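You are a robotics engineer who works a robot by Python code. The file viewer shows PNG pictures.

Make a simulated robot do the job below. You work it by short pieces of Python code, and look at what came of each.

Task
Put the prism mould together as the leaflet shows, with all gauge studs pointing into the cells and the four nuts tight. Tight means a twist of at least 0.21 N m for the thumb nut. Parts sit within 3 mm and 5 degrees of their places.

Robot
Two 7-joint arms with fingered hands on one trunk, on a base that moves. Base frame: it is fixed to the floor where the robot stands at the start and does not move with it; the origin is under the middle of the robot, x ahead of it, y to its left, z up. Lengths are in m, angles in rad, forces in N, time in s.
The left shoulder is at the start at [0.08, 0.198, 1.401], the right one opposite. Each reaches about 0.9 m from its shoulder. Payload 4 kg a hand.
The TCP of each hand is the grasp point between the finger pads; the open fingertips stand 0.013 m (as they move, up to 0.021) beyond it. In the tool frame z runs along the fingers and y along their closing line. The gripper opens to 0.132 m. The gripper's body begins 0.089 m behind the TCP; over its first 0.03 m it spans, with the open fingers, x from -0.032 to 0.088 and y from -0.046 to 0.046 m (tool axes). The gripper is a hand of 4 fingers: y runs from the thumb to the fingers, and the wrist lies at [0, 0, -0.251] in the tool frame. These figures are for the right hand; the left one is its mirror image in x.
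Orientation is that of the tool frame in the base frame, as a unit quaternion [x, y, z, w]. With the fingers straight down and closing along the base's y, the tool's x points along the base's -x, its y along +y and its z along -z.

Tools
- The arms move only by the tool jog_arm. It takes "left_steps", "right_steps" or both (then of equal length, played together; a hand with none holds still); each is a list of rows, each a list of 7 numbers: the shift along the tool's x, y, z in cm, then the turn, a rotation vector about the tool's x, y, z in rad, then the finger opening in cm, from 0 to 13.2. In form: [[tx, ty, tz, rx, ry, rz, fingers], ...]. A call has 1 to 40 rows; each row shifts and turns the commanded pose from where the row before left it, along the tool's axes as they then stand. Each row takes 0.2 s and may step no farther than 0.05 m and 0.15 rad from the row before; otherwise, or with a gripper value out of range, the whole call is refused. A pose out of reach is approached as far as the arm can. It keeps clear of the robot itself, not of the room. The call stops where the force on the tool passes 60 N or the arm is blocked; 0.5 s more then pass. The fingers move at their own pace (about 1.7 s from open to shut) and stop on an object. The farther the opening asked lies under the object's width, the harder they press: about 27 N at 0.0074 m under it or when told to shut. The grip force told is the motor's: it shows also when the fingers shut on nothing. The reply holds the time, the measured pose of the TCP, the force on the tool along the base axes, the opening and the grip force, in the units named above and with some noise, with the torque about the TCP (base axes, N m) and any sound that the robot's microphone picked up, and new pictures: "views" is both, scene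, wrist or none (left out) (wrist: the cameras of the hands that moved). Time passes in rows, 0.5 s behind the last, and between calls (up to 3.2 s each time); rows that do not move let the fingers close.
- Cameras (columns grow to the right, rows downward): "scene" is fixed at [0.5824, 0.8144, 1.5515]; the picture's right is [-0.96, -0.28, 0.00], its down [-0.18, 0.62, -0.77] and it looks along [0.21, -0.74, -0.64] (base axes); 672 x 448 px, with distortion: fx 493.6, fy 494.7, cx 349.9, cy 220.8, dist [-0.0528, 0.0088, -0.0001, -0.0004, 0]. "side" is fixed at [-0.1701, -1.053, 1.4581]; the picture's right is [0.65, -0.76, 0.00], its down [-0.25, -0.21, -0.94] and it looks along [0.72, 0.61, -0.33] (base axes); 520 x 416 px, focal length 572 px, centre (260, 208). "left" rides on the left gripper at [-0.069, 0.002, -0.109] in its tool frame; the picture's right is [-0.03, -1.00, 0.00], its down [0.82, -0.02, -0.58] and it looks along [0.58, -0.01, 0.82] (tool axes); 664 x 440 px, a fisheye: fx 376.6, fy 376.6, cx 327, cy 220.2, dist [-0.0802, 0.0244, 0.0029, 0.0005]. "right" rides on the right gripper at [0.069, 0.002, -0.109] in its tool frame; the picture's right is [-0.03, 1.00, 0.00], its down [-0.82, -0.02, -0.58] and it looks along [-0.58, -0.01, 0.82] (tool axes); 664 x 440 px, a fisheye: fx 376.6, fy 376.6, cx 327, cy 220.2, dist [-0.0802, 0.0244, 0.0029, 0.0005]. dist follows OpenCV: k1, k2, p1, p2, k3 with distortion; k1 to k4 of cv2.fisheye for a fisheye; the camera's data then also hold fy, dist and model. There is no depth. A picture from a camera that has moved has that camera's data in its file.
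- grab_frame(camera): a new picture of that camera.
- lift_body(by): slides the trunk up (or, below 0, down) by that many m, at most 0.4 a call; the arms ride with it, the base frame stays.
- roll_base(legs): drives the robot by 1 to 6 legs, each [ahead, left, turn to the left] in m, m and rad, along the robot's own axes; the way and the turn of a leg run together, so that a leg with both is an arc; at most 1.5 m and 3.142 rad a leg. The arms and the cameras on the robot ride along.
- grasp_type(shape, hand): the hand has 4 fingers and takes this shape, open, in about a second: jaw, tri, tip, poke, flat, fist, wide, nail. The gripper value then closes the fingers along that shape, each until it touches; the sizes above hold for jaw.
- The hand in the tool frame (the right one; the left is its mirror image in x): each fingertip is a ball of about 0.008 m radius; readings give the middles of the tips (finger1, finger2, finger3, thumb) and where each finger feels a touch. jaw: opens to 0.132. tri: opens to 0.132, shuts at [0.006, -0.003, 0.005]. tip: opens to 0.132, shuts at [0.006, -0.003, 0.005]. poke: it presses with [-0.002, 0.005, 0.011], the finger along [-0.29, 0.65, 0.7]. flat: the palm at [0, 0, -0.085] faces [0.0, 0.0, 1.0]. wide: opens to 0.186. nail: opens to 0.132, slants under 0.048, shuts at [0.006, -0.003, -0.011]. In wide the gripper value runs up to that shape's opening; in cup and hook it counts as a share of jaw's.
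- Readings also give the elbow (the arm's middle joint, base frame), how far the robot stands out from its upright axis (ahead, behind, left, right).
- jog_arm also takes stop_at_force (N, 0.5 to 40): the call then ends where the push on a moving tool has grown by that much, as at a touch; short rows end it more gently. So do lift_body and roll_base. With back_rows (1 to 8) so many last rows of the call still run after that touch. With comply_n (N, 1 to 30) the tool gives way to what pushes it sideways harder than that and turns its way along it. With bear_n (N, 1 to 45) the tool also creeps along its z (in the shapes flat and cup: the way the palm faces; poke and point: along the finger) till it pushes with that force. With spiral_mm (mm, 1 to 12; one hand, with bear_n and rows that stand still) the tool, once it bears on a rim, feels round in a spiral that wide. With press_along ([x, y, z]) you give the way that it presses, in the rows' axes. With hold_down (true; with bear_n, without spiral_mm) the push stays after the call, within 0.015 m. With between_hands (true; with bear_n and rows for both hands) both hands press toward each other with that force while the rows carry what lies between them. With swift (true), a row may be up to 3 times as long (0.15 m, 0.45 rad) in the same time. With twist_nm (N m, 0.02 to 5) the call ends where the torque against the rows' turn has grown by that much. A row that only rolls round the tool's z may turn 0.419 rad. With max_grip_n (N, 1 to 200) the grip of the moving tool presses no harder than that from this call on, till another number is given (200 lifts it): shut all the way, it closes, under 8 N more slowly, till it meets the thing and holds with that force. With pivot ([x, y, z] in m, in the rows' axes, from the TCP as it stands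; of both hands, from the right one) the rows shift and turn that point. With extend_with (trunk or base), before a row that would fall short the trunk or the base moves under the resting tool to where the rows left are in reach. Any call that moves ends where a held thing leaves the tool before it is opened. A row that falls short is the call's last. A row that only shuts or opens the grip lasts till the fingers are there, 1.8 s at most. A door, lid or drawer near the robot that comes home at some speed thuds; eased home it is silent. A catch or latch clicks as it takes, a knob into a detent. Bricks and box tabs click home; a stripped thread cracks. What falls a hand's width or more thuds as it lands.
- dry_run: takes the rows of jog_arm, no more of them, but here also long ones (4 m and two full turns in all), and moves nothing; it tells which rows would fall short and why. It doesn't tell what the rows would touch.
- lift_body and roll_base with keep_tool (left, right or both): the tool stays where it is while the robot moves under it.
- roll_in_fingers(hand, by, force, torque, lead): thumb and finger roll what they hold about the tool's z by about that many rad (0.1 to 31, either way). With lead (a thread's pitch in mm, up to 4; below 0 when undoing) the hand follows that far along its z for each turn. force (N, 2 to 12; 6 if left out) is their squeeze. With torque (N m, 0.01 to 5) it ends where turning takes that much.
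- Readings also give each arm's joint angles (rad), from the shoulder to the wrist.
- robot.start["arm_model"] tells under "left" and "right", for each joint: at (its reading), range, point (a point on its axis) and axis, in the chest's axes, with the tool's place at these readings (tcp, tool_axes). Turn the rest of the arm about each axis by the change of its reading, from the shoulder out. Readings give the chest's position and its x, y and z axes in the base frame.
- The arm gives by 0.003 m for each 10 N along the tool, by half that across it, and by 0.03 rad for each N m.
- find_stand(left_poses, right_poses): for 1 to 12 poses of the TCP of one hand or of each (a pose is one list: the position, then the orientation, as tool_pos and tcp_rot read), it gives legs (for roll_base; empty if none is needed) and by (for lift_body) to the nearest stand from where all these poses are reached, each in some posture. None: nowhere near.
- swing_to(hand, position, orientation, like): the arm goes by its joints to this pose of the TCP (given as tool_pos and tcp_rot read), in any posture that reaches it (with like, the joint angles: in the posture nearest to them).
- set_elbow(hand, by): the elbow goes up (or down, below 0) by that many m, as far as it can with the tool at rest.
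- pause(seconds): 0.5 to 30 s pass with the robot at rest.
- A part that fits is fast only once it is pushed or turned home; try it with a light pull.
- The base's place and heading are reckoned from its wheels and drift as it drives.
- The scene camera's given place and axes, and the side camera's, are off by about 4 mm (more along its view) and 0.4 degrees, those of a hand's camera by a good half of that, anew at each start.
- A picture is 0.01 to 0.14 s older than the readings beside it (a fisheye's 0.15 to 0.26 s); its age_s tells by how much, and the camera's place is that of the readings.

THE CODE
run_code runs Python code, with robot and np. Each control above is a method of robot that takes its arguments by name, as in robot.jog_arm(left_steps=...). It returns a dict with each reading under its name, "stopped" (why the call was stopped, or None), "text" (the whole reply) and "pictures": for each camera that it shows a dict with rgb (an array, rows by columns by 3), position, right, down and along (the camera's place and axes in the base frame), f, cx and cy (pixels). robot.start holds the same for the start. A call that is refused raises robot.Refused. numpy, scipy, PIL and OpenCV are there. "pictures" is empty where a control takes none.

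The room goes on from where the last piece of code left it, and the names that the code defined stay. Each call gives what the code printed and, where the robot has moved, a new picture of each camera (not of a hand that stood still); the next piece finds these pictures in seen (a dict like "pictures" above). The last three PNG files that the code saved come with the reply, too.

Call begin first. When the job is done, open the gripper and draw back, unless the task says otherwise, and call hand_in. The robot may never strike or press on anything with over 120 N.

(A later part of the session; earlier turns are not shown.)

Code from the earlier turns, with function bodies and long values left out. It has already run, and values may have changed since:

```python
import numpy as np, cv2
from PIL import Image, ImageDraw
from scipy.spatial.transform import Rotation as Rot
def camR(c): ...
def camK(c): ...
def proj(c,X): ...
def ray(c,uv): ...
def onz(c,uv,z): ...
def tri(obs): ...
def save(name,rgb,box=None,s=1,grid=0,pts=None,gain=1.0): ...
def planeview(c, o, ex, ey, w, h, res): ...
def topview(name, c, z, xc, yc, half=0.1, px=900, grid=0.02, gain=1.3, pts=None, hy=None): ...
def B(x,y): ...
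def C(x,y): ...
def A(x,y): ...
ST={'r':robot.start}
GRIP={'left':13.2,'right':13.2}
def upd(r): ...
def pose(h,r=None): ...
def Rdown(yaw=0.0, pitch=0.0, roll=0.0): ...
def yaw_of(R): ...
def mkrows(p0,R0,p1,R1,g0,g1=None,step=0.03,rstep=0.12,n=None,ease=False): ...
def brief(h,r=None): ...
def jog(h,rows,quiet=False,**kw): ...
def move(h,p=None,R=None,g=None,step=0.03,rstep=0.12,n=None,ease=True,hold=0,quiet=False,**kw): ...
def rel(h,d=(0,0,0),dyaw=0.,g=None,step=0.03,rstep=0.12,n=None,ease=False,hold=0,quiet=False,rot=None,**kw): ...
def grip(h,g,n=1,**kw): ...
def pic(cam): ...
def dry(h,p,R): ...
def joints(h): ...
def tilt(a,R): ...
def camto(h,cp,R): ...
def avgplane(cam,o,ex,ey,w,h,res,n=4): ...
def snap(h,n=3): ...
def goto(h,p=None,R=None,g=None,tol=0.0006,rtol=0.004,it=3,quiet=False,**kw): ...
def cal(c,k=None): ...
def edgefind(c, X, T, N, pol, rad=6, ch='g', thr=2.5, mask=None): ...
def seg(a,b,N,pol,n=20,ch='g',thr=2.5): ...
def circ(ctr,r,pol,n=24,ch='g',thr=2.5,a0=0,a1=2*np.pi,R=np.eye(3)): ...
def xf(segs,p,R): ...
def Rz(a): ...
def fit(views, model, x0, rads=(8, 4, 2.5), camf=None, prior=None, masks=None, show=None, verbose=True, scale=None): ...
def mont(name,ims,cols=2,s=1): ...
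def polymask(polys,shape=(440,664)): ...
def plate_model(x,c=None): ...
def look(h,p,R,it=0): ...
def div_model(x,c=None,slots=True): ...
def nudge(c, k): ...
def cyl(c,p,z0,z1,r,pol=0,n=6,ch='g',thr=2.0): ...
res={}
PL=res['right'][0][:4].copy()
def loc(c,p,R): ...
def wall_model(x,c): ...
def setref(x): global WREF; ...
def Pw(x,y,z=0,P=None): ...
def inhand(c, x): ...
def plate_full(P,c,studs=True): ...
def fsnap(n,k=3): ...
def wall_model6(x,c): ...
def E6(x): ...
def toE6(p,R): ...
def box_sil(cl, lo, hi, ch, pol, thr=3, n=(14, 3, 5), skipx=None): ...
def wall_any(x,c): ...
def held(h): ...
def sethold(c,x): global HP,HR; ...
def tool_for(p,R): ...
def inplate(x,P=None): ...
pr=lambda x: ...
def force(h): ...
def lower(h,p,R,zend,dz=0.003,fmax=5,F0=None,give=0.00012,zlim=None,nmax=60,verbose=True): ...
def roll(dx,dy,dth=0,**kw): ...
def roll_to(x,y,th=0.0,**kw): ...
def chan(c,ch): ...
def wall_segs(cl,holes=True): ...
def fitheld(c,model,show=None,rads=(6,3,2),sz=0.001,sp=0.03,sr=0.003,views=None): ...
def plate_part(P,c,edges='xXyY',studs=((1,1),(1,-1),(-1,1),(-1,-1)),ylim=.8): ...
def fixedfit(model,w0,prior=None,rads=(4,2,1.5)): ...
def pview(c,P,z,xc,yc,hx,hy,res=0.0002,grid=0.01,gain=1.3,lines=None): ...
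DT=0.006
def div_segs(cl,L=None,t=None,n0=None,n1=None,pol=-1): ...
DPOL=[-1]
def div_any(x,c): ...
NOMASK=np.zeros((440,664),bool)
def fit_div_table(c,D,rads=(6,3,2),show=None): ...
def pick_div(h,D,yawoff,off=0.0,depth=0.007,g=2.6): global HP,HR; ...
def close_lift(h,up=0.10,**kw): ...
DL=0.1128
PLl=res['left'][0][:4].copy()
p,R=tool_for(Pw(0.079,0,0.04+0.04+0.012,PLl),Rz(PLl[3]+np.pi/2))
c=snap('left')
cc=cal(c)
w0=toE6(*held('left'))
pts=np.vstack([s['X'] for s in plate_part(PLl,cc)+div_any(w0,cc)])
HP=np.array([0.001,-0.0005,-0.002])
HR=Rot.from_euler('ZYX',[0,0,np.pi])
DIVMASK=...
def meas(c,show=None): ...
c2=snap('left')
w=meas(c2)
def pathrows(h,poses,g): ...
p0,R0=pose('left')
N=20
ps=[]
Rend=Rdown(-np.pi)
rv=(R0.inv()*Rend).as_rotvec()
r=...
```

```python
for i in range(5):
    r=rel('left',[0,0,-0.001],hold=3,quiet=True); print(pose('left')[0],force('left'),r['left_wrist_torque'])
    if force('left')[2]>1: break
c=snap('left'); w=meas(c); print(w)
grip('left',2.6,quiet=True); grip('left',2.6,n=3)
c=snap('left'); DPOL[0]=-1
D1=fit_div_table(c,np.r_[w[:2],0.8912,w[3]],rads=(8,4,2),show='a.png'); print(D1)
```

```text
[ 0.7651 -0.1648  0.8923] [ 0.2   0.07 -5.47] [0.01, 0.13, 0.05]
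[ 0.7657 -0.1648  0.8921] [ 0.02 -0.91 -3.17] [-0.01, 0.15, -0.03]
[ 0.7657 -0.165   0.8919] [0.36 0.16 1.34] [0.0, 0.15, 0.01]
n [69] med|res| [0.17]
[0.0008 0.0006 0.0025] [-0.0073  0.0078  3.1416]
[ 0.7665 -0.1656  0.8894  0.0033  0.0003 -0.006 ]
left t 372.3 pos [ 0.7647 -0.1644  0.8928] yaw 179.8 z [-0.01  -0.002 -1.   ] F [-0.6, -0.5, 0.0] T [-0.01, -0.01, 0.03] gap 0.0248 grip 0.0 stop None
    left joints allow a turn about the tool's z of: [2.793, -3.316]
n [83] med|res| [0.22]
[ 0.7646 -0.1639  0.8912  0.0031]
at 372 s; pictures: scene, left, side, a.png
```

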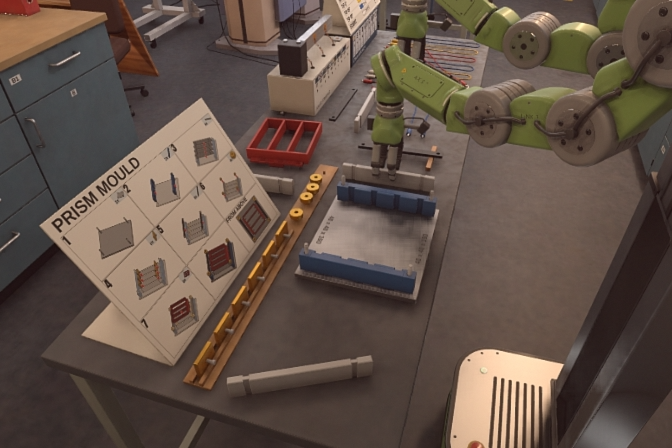

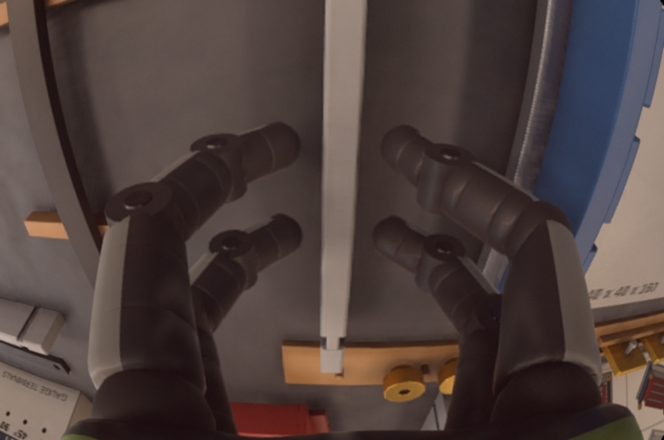

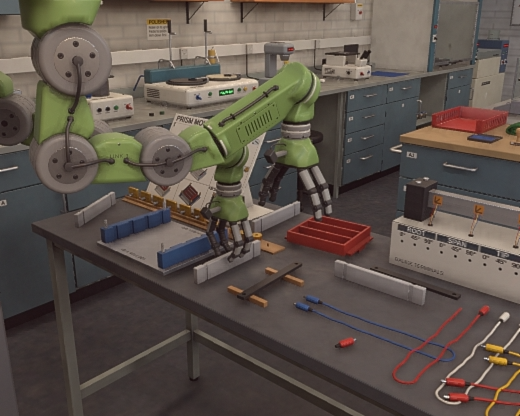

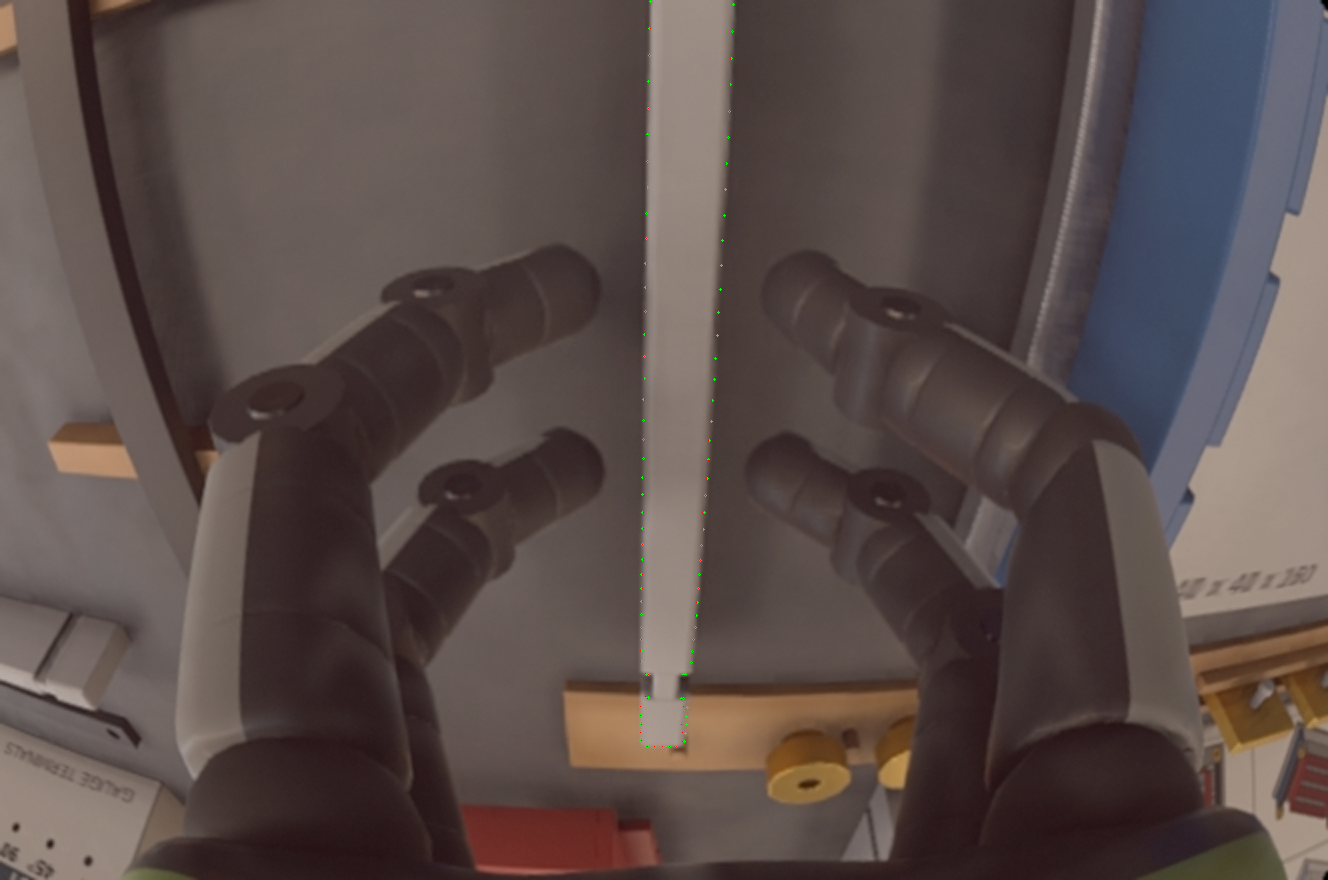

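```python
def checked(w,w0,n=None,tol=(0.015,0.015,0.02,0.15)):
    if np.any(np.abs(np.array(w[:4])-w0[:4])>np.array(tol)): raise RuntimeError('fit jumped %s -> %s'%(w0,w))
    return w
def meas(c,show=None,mask=None,rads=(8,5,3,2),verbose=True,model=None):
    h=c['cam']; c['mask']=NOMASK if mask is None else mask; DPOL[0]=0
    w0=toE6(*held(h)); setref(w0)
    w=fit([c],model or div_any,w0,rads=rads,prior=lambda x:np.r_[(x[:3]-w0[:3])/[0.003,0.003,0.005],(x[3]-w0[3])/0.05,(x[4]-w0[4])/0.05,(x[5]-w0[5])/0.002],show=show,verbose=verbose)
    checked(w,w0); sethold(c,w)
    print('  t',ST['r']['t'],'in hand',np.round(HP*1000,1),np.round(HR.as_euler('ZYX'),3)); return w
h='left'
zt=0.8912-0.014
st,pp,F0=lower(h,[D1[0],D1[1],zt],Rdown(D1[3]-np.pi),zt+0.001,dz=0.006,fmax=2.5,give=0,verbose=False); print(st)
c=snap(h); DPOL[0]=-1; D1=fit_div_table(c,D1); sethold(c,D1); print(HP)
if abs(HP[1])>0.0008:
    move(h,[D1[0],D1[1],zt],Rdown(D1[3]-np.pi),ease=False,hold=2); c=snap(h); D1=fit_div_table(c,D1); sethold(c,D1); print(HP)
grip(h,0.0,quiet=True); grip(h,0.0,n=2); meas(snap(h))
for i in range(3):
    rel(h,[0,0,0.004],step=0.002,hold=2,quiet=True); print(force(h)); meas(snap(h))
upd(robot.pause(seconds=3)); meas(snap(h),'a.png')
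```

```text
end
n [87] med|res| [0.23]
[-0.0027  0.0011 -0.0141]
left t 377.2 pos [ 0.7638 -0.1656  0.8799] yaw -179.7 z [-0.004  0.002 -1.   ] F [1.3, 0.5, 0.5] T [0.03, 0.0, -0.01] gap 0.0248 grip 0.1 stop None
    left joints allow a turn about the tool's z of: [2.793, -3.316]
n [85] med|res| [0.2]
[-0.0014  0.0002 -0.0113]
left t 379.6 pos [ 0.7628 -0.1656  0.8778] yaw -179.8 z [-0.006  0.004 -1.   ] F [-0.7, 1.8, 0.1] T [0.0, 0.01, -0.03] gap 0.0079 grip 26.8 stop None
    left_touch: [[-0.018, 0.0072, 0.0043], [0.0181, 0.007, 0.0041], [0.0176, -0.005, 0.0046], [-0.0183, -0.0048, 0.0035]]
    left joints allow a turn about the tool's z of: [2.793, -3.316]
n [85] med|res| [0.2]
  t 379.6 in hand [  2.2   0.3 -11.6] [-0.005  0.01   3.14 ]
[ 0.09  0.35 -5.23]
n [87] med|res| [0.18]
  t 380.7 in hand [  1.2   0.8 -12.7] [-0.006  0.019  3.14 ]
[-0.12 -0.01 -7.81]
n [84] med|res| [0.15]
  t 382.6 in hand [  1.1   0.5 -12. ] [-0.01   0.008  3.14 ]
[ 0.36 -0.16 -8.27]
n [87] med|res| [0.2]
  t 383.7 in hand [  1.5  -0.9 -10.2] [-0.008  0.008  3.14 ]
n [84] med|res| [0.12]
  t 386.7 in hand [  1.2  -0.7 -10.5] [-0.013  0.005  3.14 ]
at 387 s; pictures: scene, left, side, a.png
```

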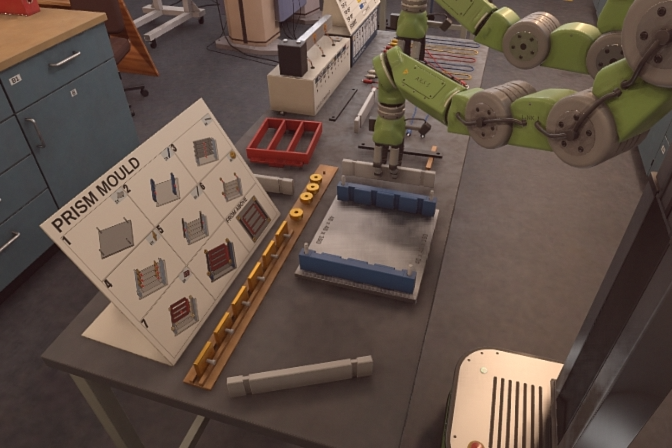

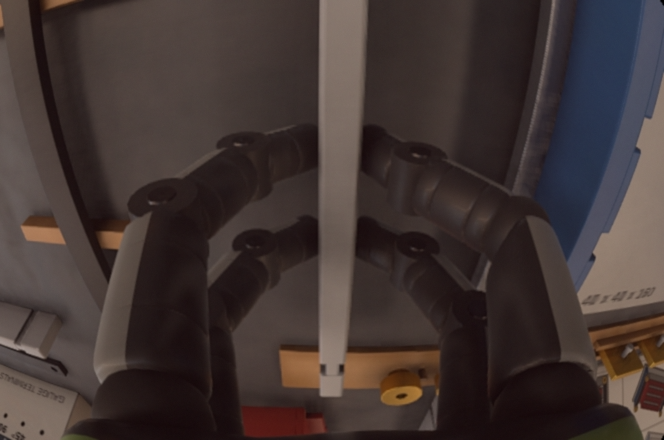

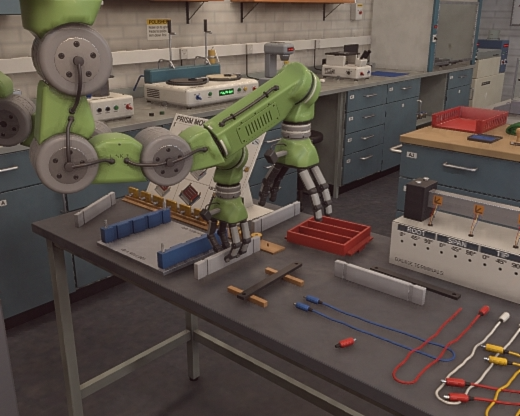

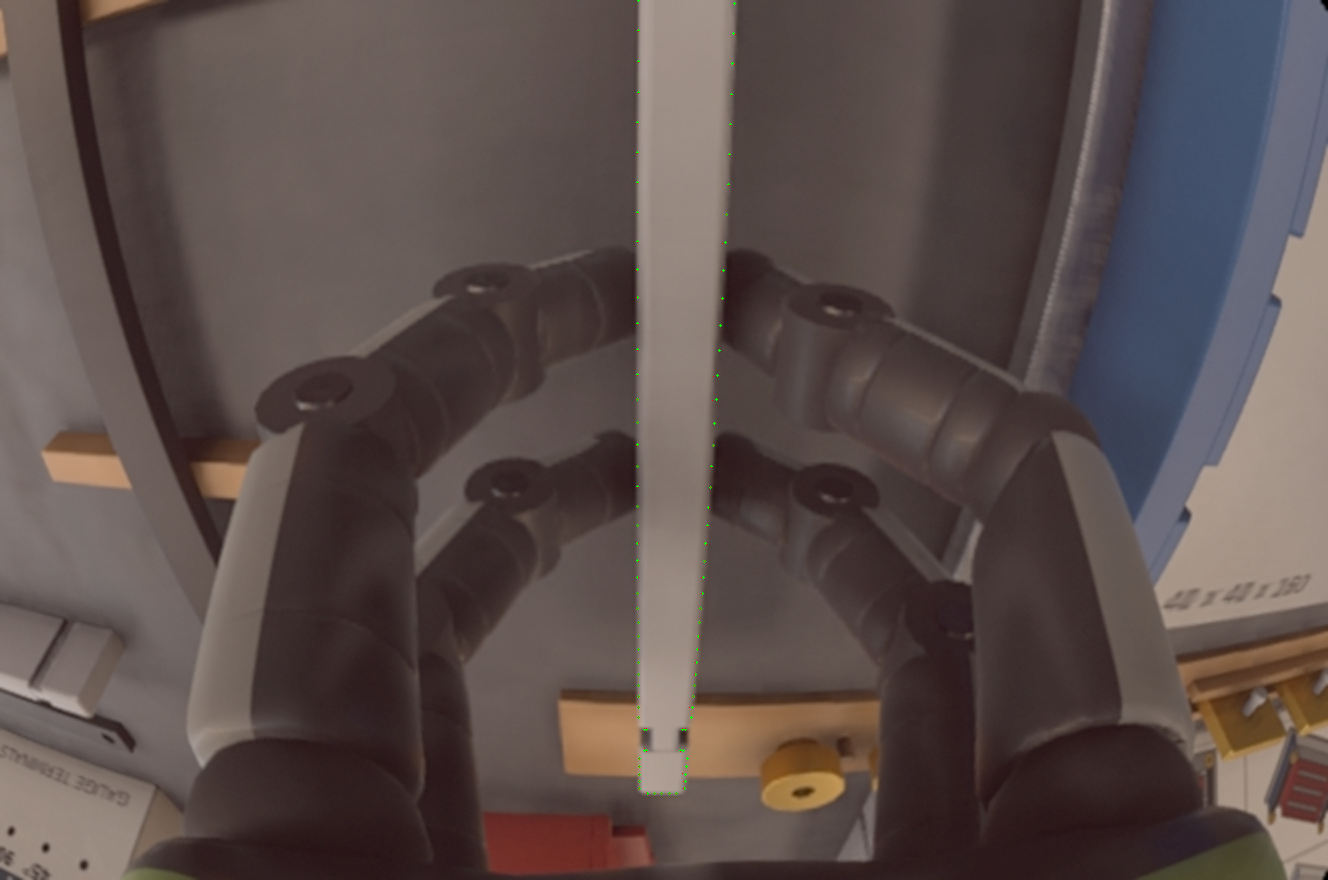

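```python
src13=r'''
def pathrows(h,poses,g):
    p0,R0=pose(h); rows=[]
    for p,R in poses:
        rows.append([float(v) for v in list(R0.inv().apply(p-p0)*100)+list((R0.inv()*R).as_rotvec())+[g]]); p0,R0=np.array(p),R
    return rows
def smooth(h,p=None,R=None,v=0.05,w=0.45,hold=2,quiet=True,**kw):
    p0,R0=pose(h); p=p0 if p is None else np.array(p,float); R=R0 if R is None else R
    rv=(R0.inv()*R).as_rotvec(); T=max(np.linalg.norm(p-p0)/v,np.linalg.norm(rv)/w,0.8); N=int(np.ceil(T/0.2))
    ss=0.5-0.5*np.cos(np.pi*np.arange(1,N+1)/N)
    r=jog(h,pathrows(h,[(p0+(p-p0)*s,R0*Rot.from_rotvec(rv*s)) for s in ss],GRIP[h])+[[0]*6+[GRIP[h]]]*hold,quiet=quiet,**kw)
    if 'out of reach' in r['text'] or r['stopped']:
        brief(h); raise RuntimeError('move ended short')
    return r
'''
open('util13.py','w').write(src13); exec(src13)
h='left'
p0,R0=pose(h); smooth(h,[p0[0],p0[1],0.975],v=0.035); meas(snap(h))
assert HP[2]<-0.003
p,R=tool_for(Pw(0.079,0,0.04+0.04+0.012,PLl),Rz(PLl[3]+np.pi/2)); print(p,yaw_of(R))
assert np.linalg.norm(p[:2]-[0.825,0.054])<0.01
smooth(h,[p[0],p[1],0.975],R); meas(snap(h))
assert HP[2]<-0.002
p,R=tool_for(Pw(0.079,0,0.04+0.04+0.008,PLl),Rz(PLl[3]+np.pi/2))
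smooth(h,p,R,v=0.03,hold=3)
c=snap(h); w=meas(c); cc=cal(c)
pts=np.vstack([s['X'] for s in plate_part(PLl,cc)+div_any(w,cc)])
save('a.png',c['rgb'],s=2,gain=1.3,pts=proj(cc,pts[::2]),grid=40)
```

```text
n [85] med|res| [0.17]
  t 389.8 in hand [  2.1   1.6 -12. ] [-0.016  0.005  3.14 ]
[0.8232 0.0517 0.9444] -1.6060494450460427
n [85] med|res| [0.22]
  t 394.9 in hand [ 5.  -0.5 -8.6] [-0.026  0.011  3.139]
n [85] med|res| [0.28]
  t 397.0 in hand [ 5.5 -1.4 -8.4] [-0.029  0.007  3.139]
at 397 s; pictures: scene, left, side, a.png
```

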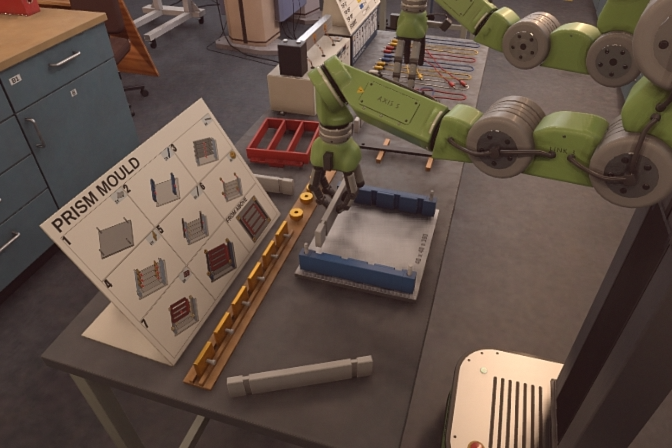

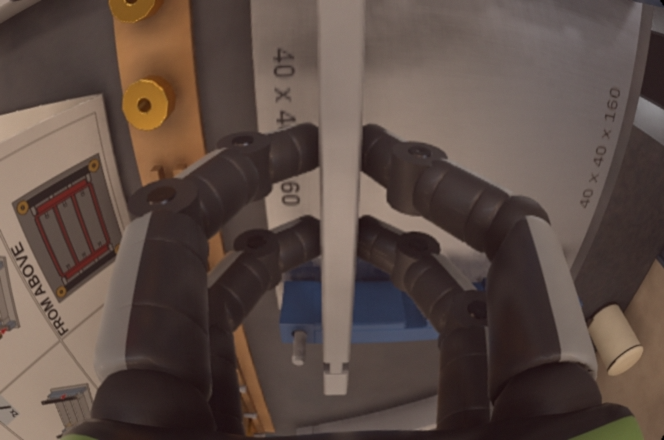

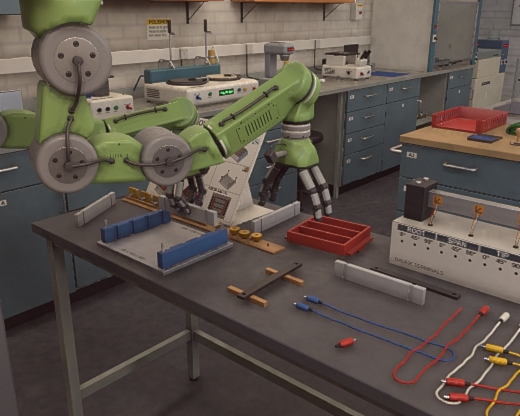

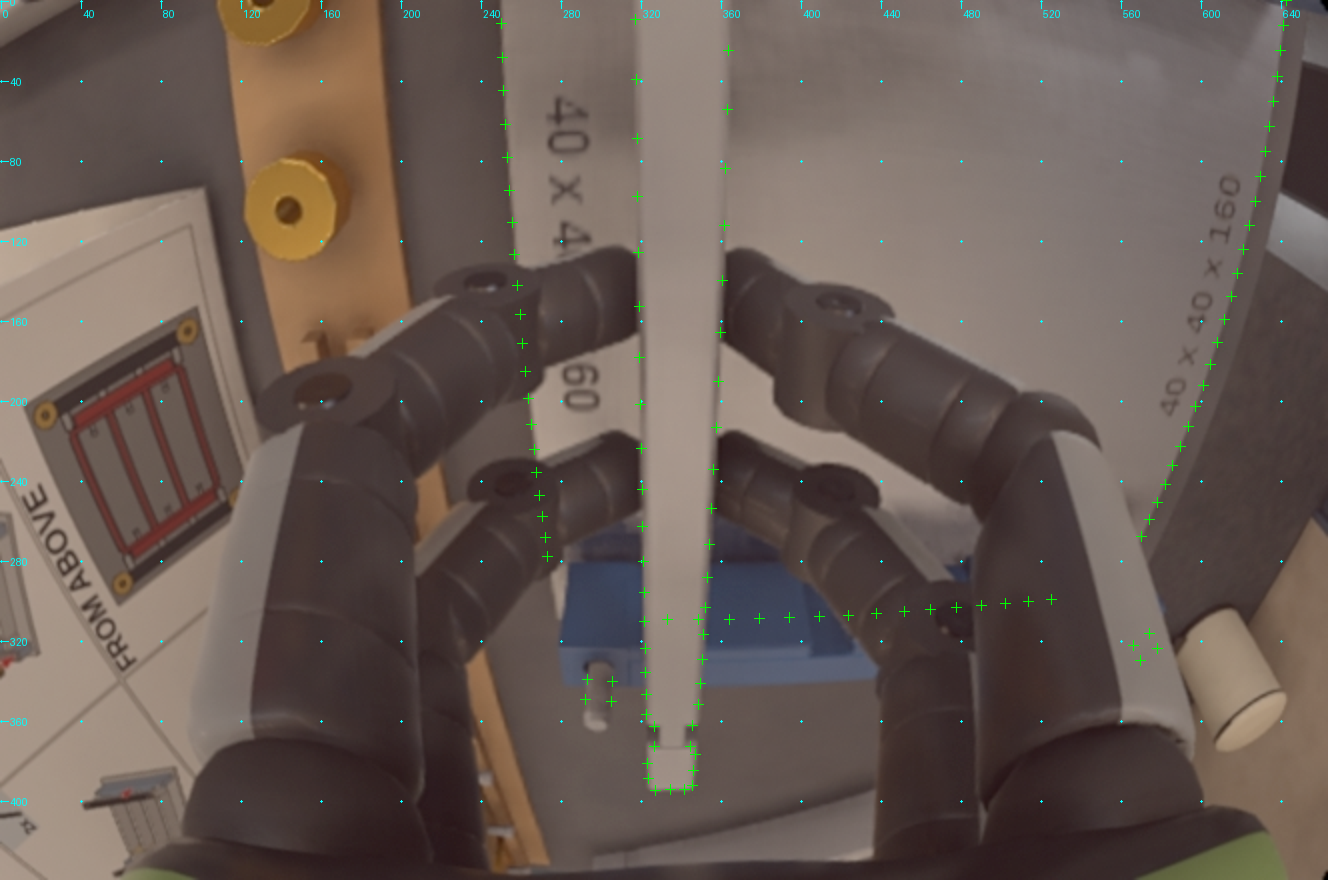

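```python
src14=r'''
def box_edges(cl,lo,hi,ch='c',pol=0,thr=2.5,n=(14,3,5),skipx=None,crease=True):
    lo=np.array(lo,float);hi=np.array(hi,float);S=[]
    for ax in range(3):
        b,d=[i for i in range(3) if i!=ax]
        for sb in(0,1):
            for sd in(0,1):
                vb=cl[b]>hi[b] if sb else cl[b]<lo[b]; vd=cl[d]>hi[d] if sd else cl[d]<lo[d]
                if not(vb or vd) or (vb and vd and not crease): continue
                p=lo.copy(); p[b]=hi[b] if sb else lo[b]; p[d]=hi[d] if sd else lo[d]; q=p.copy()
                m=min(0.004,(hi[ax]-lo[ax])*.3); p[ax]+=m; q[ax]=hi[ax]-m
                N=np.zeros(3); N[b]=1 if sb else -1; N[d]=1 if sd else -1
                s=seg(p,q,N,pol,n[ax],ch,thr)
                if skipx is not None and ax==0:
                    k=~skipx(s['X']); s=dict(s,X=s['X'][k],T=s['T'][k],N=s['N'][k])
                S.append(s)
    return S
def fromplate(q,P):
    return np.r_[Pw(*q[:3],P),q[3]+P[3],q[4:6]]
WOFF={1:np.array([0.0007,0.0003]),-1:np.array([0.0005,-0.0003])}
def mould_segs(P,c,edges='xX',ylim=.72):
    S=plate_part(P,c,edges,(),ylim); T=[]
    cl=loc(c,P[:3],Rz(P[3]))
    for s in(1,-1):
        y0=s*0.118+WOFF[s][1]
        if cl[1]*s<0.128: T.append(seg([-0.11,y0+s*0.01,0.04],[0.11,y0+s*0.01,0.04],[0,s,0],-1,50,'b',3))
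        for e in(1,-1):
            if cl[0]*e<0.11: T.append(seg([e*.112+WOFF[s][0],y0-0.007,0.04],[e*.112+WOFF[s][0],y0+0.007,0.04],[e,0,0],-1,4,'b',3))
    return S+xf(T,P[:3],Rz(P[3]))
def wire(q,lo,hi):
    E=[]
    for ax in range(3):
        b,d=[i for i in range(3) if i!=ax]
        for u in(lo[b],hi[b]):
            for v in(lo[d],hi[d]):
                p=np.zeros((8,3)); p[:,ax]=np.linspace(lo[ax],hi[ax],8); p[:,b]=u; p[:,d]=v; E.append(np.array(q[:3])+E6(q).apply(p))
    return E
def zoom(c,X,half=40,s=8,lines=(),pts=None,gain=1.3,hh=None):
    u=proj(c,X)[0]; hh=hh or half; box=(int(u[0]-half),int(u[1]-hh),int(u[0]+half),int(u[1]+hh))
    im=save('/tmp/z.png',c['rgb'],box,s,gain=gain); d=ImageDraw.Draw(im)
    for L in lines: d.line([((p[0]+.5-box[0])*s,(p[1]+.5-box[1])*s) for p in proj(c,L)],fill=(0,255,0))
    if pts is not None:
        for p in proj(c,pts): X,Y=(p[0]+.5-box[0])*s,(p[1]+.5-box[1])*s; d.ellipse([X-1.5,Y-1.5,X+1.5,Y+1.5],fill=(0,255,0))
    return im
'''
open('util14.py','w').write(src14); exec(src14)
FMASK=polymask([[(90,230),(130,190),(215,135),(300,118),(322,122),(322,172),(272,195),(210,238),(210,275),(235,232),(300,212),(323,215),(323,258),(282,272),(235,335),(240,440),(60,440)],[(360,122),(445,145),(548,205),(610,440),(436,440),(440,335),(395,280),(355,255),(355,213),(435,228),(488,288),(485,255),(388,208),(386,185),(360,172)]])
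CM=polymask([[(308,0),(372,0),(358,400),(315,400)]])
cs,cd=fsnap('scene'),fsnap('side')
c['mask']=FMASK|CM
Pn=fit([c],lambda x,c:mould_segs(x,c),PLl,rads=(6,3,2),prior=lambda x:(x-PLl)/[.003,.003,.0005,.005]*.3,show='b.png'); print(Pn,PLl)
q=inplate(w,Pn); print(q)
wf=fromplate(q,PL); E=wire(wf,[-DL,-DT,-.04],[DL,DT,0])
mont('a.png',[zoom(cs,wf[:3],45,8),zoom(cs,wf[:3],45,8,E),zoom(cd,wf[:3],45,8),zoom(cd,wf[:3],45,8,E)],2)
```

```text
n [91] med|res| [0.06]
[ 0.7458  0.0567  0.8639 -0.0178] [ 0.746   0.0552  0.8643 -0.0189]
[ 0.0785  0.0002  0.0886  1.5691  0.0016 -0.0022]
at 397 s; pictures: b.png, z.png, a.png
```

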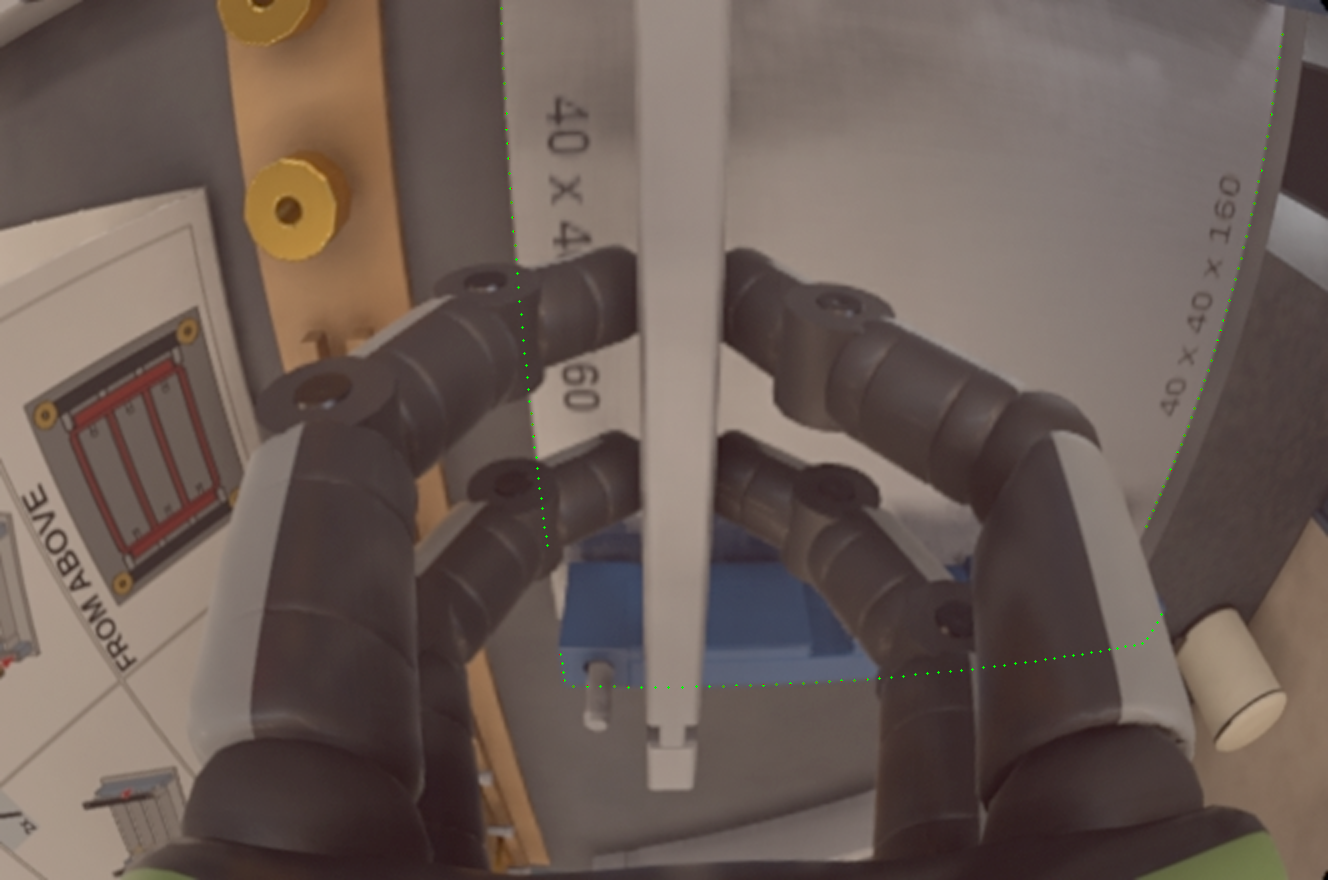

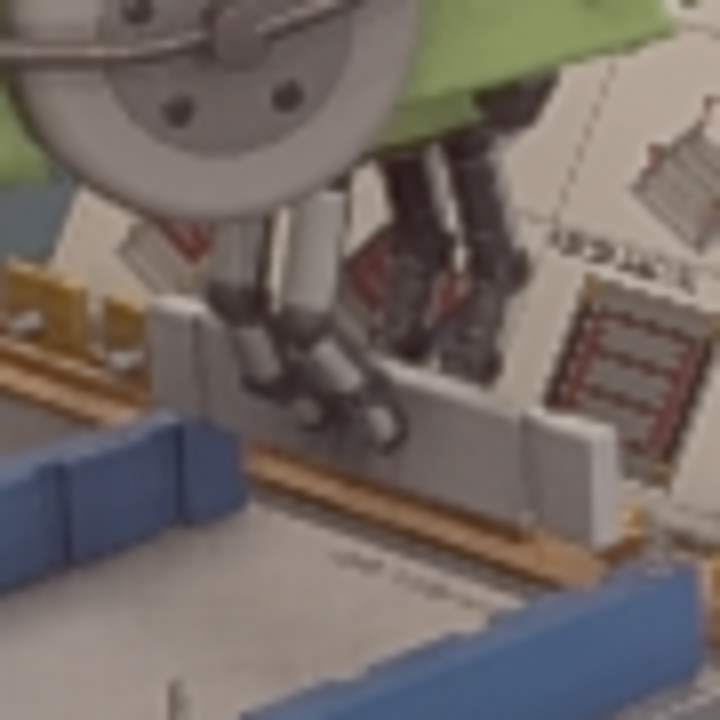

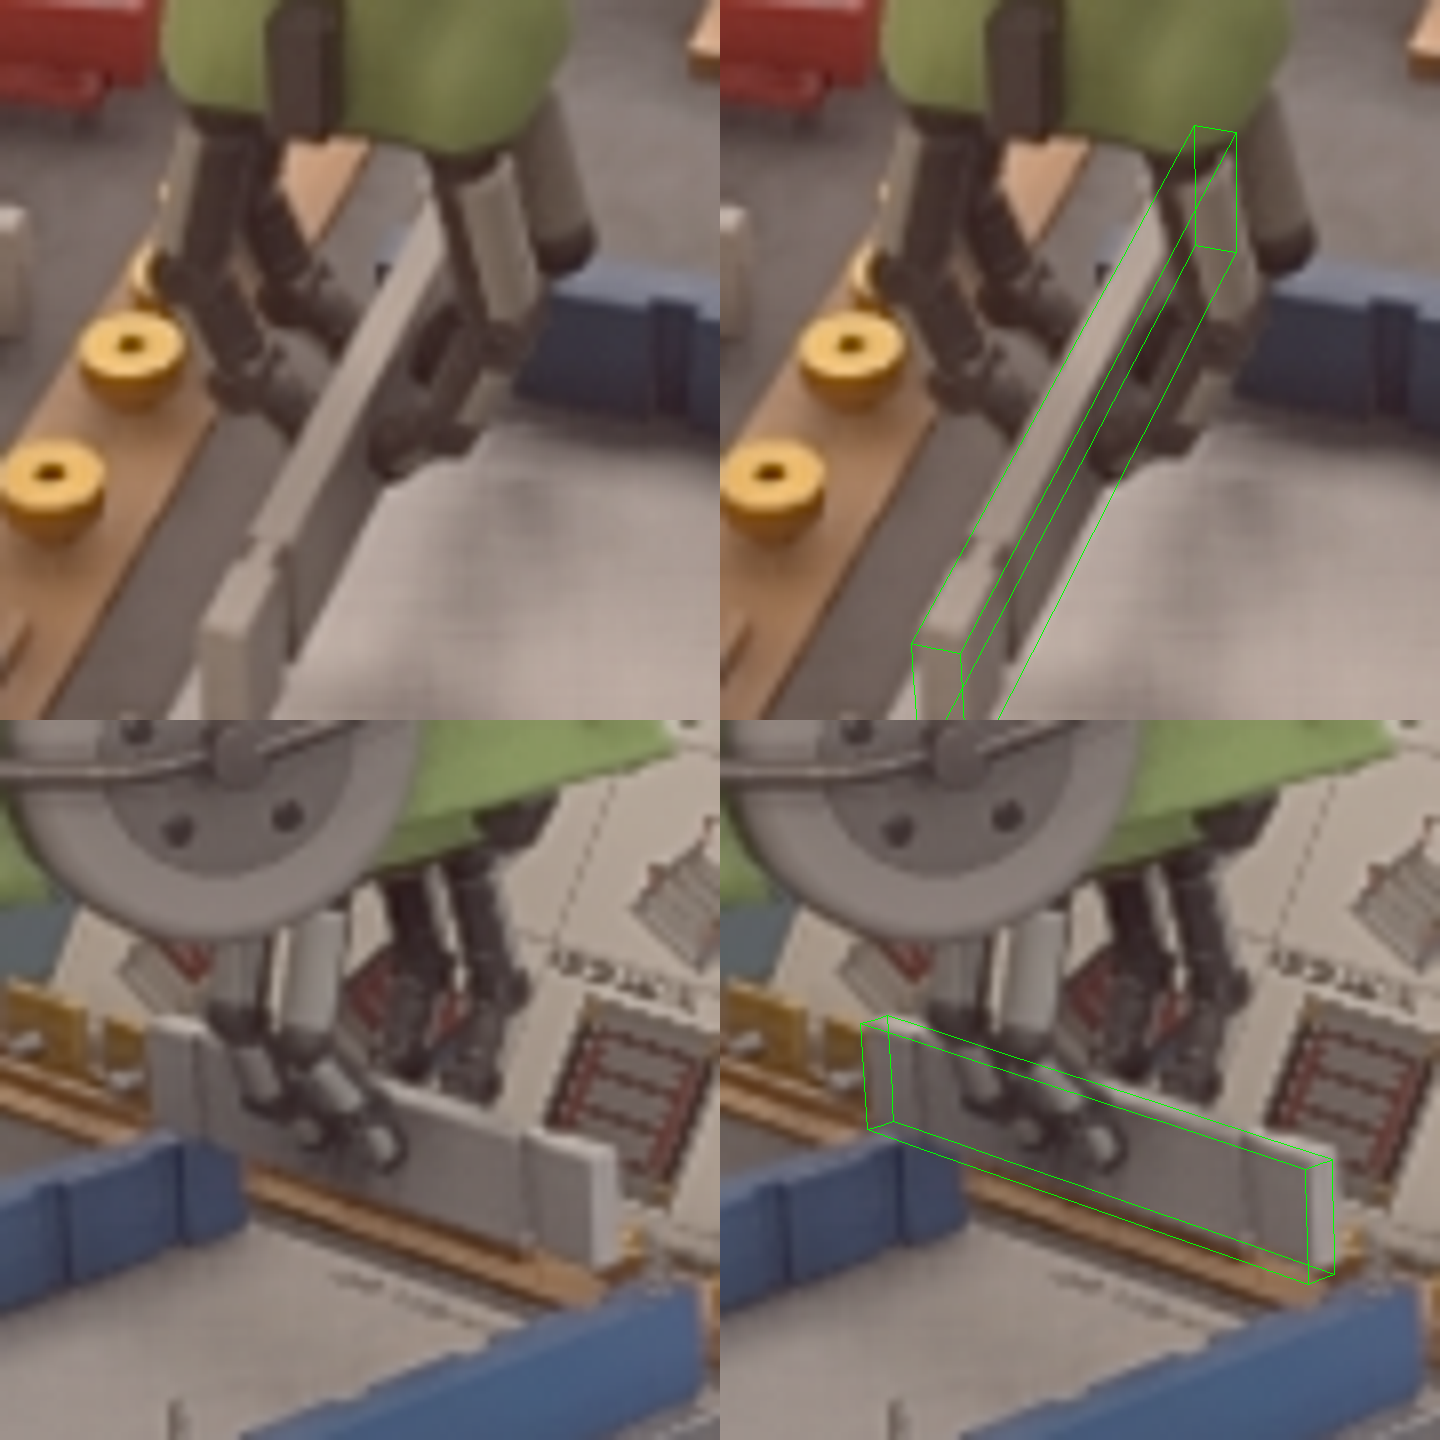

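```python
src15=r'''
def zoom(c,X,half=40,s=8,lines=(),pts=None,gain=1.3,hh=None):
    u=proj(c,X)[0]; hh=hh or half; box=(int(u[0]-half),int(u[1]-hh),int(u[0]+half),int(u[1]+hh))
    rgb=np.clip(255*(c['rgb']/255.)**(1/gain),0,255).astype(np.uint8)
    im=Image.fromarray(rgb).crop(box); im=im.resize((int(im.width*s),int(im.height*s)),Image.BICUBIC); d=ImageDraw.Draw(im)
    for L in lines: d.line([((p[0]+.5-box[0])*s,(p[1]+.5-box[1])*s) for p in proj(c,L)],fill=(0,255,0))
    if pts is not None:
        for p in proj(c,pts): X,Y=(p[0]+.5-box[0])*s,(p[1]+.5-box[1])*s; d.ellipse([X-1.5,Y-1.5,X+1.5,Y+1.5],fill=(0,255,0))
    return im
def div_fixed(cl):
    return box_edges(cl,[-DL,-DT,-.04],[DL,DT,0],n=(30,4,8),skipx=lambda X:(np.abs(X[:,0])<0.04)|(np.abs(np.abs(X[:,0])-0.084)<0.008))
def joint(c,Pn,q0,wsegs,fsegs,rads=(4,2.5,1.5),sig=(.003,.004,.004,.03,.03,.03),show='a.png',cams=('scene','side'),half=55,fmask=None):
    V=[c]+[fsnap(n) for n in cams]; q0=np.array(q0,float)
    if fmask:
        for v in V[1:]: v['mask']=fmask(v)
    def model(q,cc):
        P=Pn if cc['cam'] in('left','right') else PL
        w=fromplate(q,P); w0=fromplate(q0,P); cl=loc(cc,w0[:3],E6(w0))
        return xf(wsegs(cl) if cc['cam'] in('left','right') else fsegs(cl),w[:3],E6(w))
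    q=fit(V,model,q0,rads=rads,camf=lambda x,cc,i:cal(cc) if i==0 else cc,prior=lambda x:(x-q0)/np.array(sig)*.5)
    checked(q,q0); print('  joint q',np.round(q[:3]*1000,1),np.round(q[3:],3))
    if show:
        ims=[zoom(v,fromplate(q,PL)[:3]-[0,0,.02],half,6,pts=np.vstack([s['X'] for s in model(q,v)])) for v in V[1:]]
        cc=cal(c); ims.append(zoom(cc,cc['position']+cc['along'],110,1.5,pts=np.vstack([s['X'] for s in model(q,cc)]),hh=220))
        mont(show,ims,3)
    sethold(c,fromplate(q,Pn)); print('  in hand',np.round(HP*1000,1),np.round(HR.as_euler('ZYX'),3))
    return q
'''
open('util15.py','w').write(src15); exec(src15)
c['mask']=NOMASK
q0=q+[0,-0.003,0.0035,0,0,0]
qj=joint(c,Pn,q0,lambda cl:div_segs(cl,pol=0),div_fixed)
```

```text
n [82, 67, 58] med|res| [0.27, 0.42, 0.39]
  joint q [78.6 -2.9 91.7] [ 1.569  0.014 -0.016]
  in hand [  2.5  -1.3 -11.4] [-0.029 -0.006  3.126]
at 397 s; pictures: a.png
```

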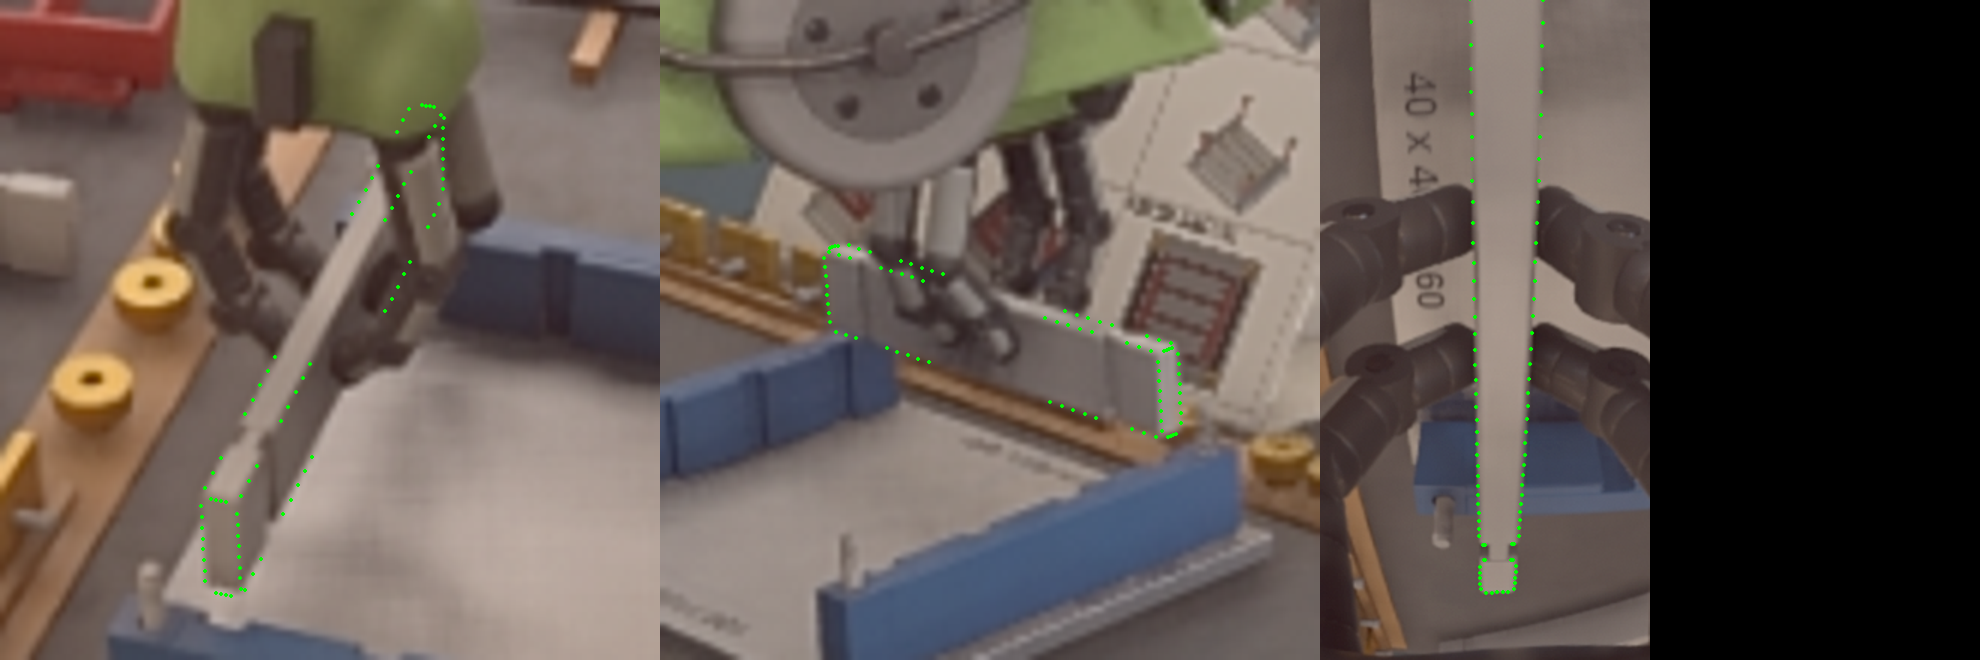

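```python
def measure_div(h,P0,show='a.png'):
    upd(robot.pause(seconds=0.5)); c=snap(h)
    c['mask']=(FMASK if h=='left' else FMASKR)|CM if h=='left' else FMASKR|CMR
    Pn=fit([c],lambda x,c:mould_segs(x,c),P0,rads=(6,3,2),prior=lambda x:(x-P0)/[.003,.003,.0005,.005]*.3); checked(Pn,P0,tol=(.008,.008,.004,.03)); print('  Pn',Pn)
    c['mask']=NOMASK
    q0=inplate(toE6(*held(h)),Pn)
    return Pn,joint(c,Pn,q0,lambda cl:div_segs(cl,pol=0),div_fixed,show=show)
GX=0.0787
p,R=tool_for(Pw(GX,0,0.084,Pn),Rz(Pn[3]+np.pi/2))
smooth(h,p,R,v=0.015); goto(h,p,R,it=1)
Pn,qj=measure_div(h,Pn)
```

```text
left t 399.4 pos [0.8261 0.0519 0.935 ] yaw -92.7 z [-0.018  0.01  -1.   ] F [-0.7, -0.8, -8.5] T [-0.04, 0.01, 0.01] gap 0.0076 grip 27.5 stop None
    left_touch: [[-0.0188, 0.0067, 0.0038], [0.0172, 0.0058, 0.0038], [0.0191, -0.006, 0.0049], [-0.0181, -0.0049, 0.0039]]
    left joints allow a turn about the tool's z of: [4.189, -2.094]
n [89] med|res| [0.05]
  Pn [ 0.7465  0.0558  0.8643 -0.0181]
n [79, 61, 57] med|res| [0.21, 0.46, 0.34]
  joint q [80.2  0.2 83.5] [ 1.568 -0.01   0.01 ]
  in hand [  2.8   0.1 -12.5] [-0.028  0.     3.134]
at 400 s; pictures: scene, left, side, a.png
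```

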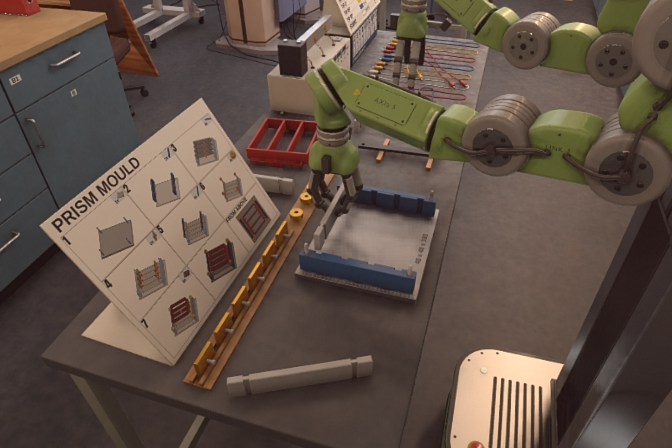

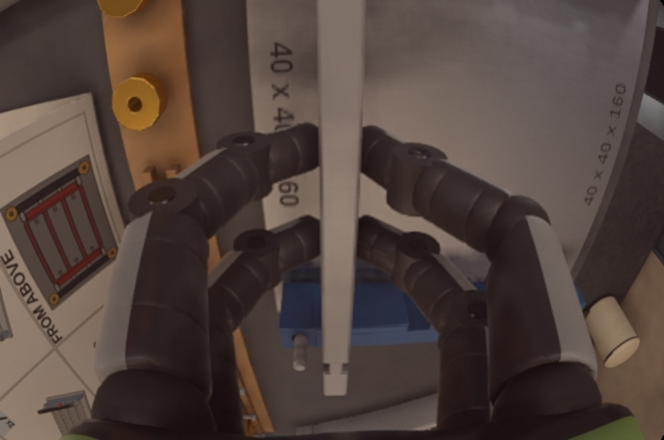

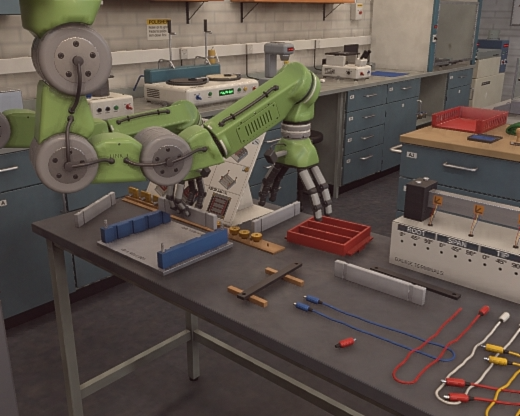

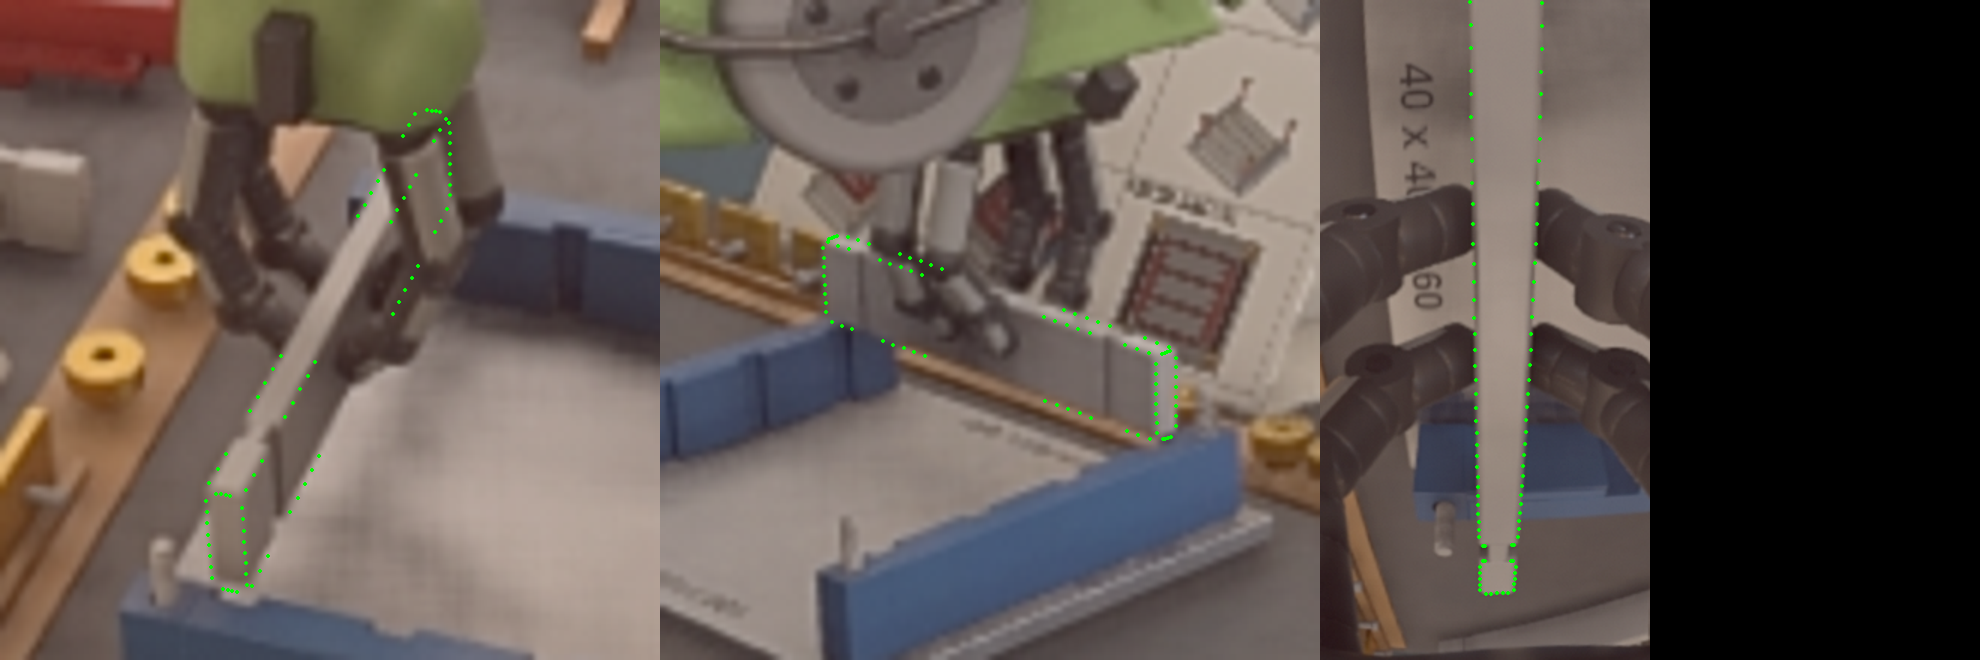

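```python
p,R=tool_for(Pw(GX,0,0.04,Pn),Rz(Pn[3]+np.pi/2)); print(p)
st,pp,F0=lower(h,p,R,p[2]+0.030,dz=0.002,fmax=3,zlim=2.5); print(st)
```

```text
[0.8249 0.0516 0.8918]
  z 0.9349 exy [ 0.4 -0.1] erot [ 0.003  0.001 -0.001] F [ 0.2 -0.5  0. ] T [-0.04, 0.02, -0.02] 
  z 0.9320 exy [-0.7  1. ] erot [ 0.003  0.001 -0.001] F [-0.4 -0.2 -0.4] T [0.03, 0.02, 0.01] 
  z 0.9320 exy [-0.2 -0.2] erot [ 0.002  0.002 -0.001] F [-0.  -0.2  0.6] T [-0.08, -0.02, 0.02] 
  z 0.9279 exy [0.3 1.1] erot [-0.005  0.001 -0.002] F [-0.8  0.6  2.2] T [-0.22, -0.01, -0.06] 
  z 0.9259 exy [-0.3 -0.6] erot [-0.004 -0.004  0.003] F [-0.8  0.8  2.7] T [-0.38, 0.0, -0.09] 
force
at 407 s; pictures: scene, left, side
```

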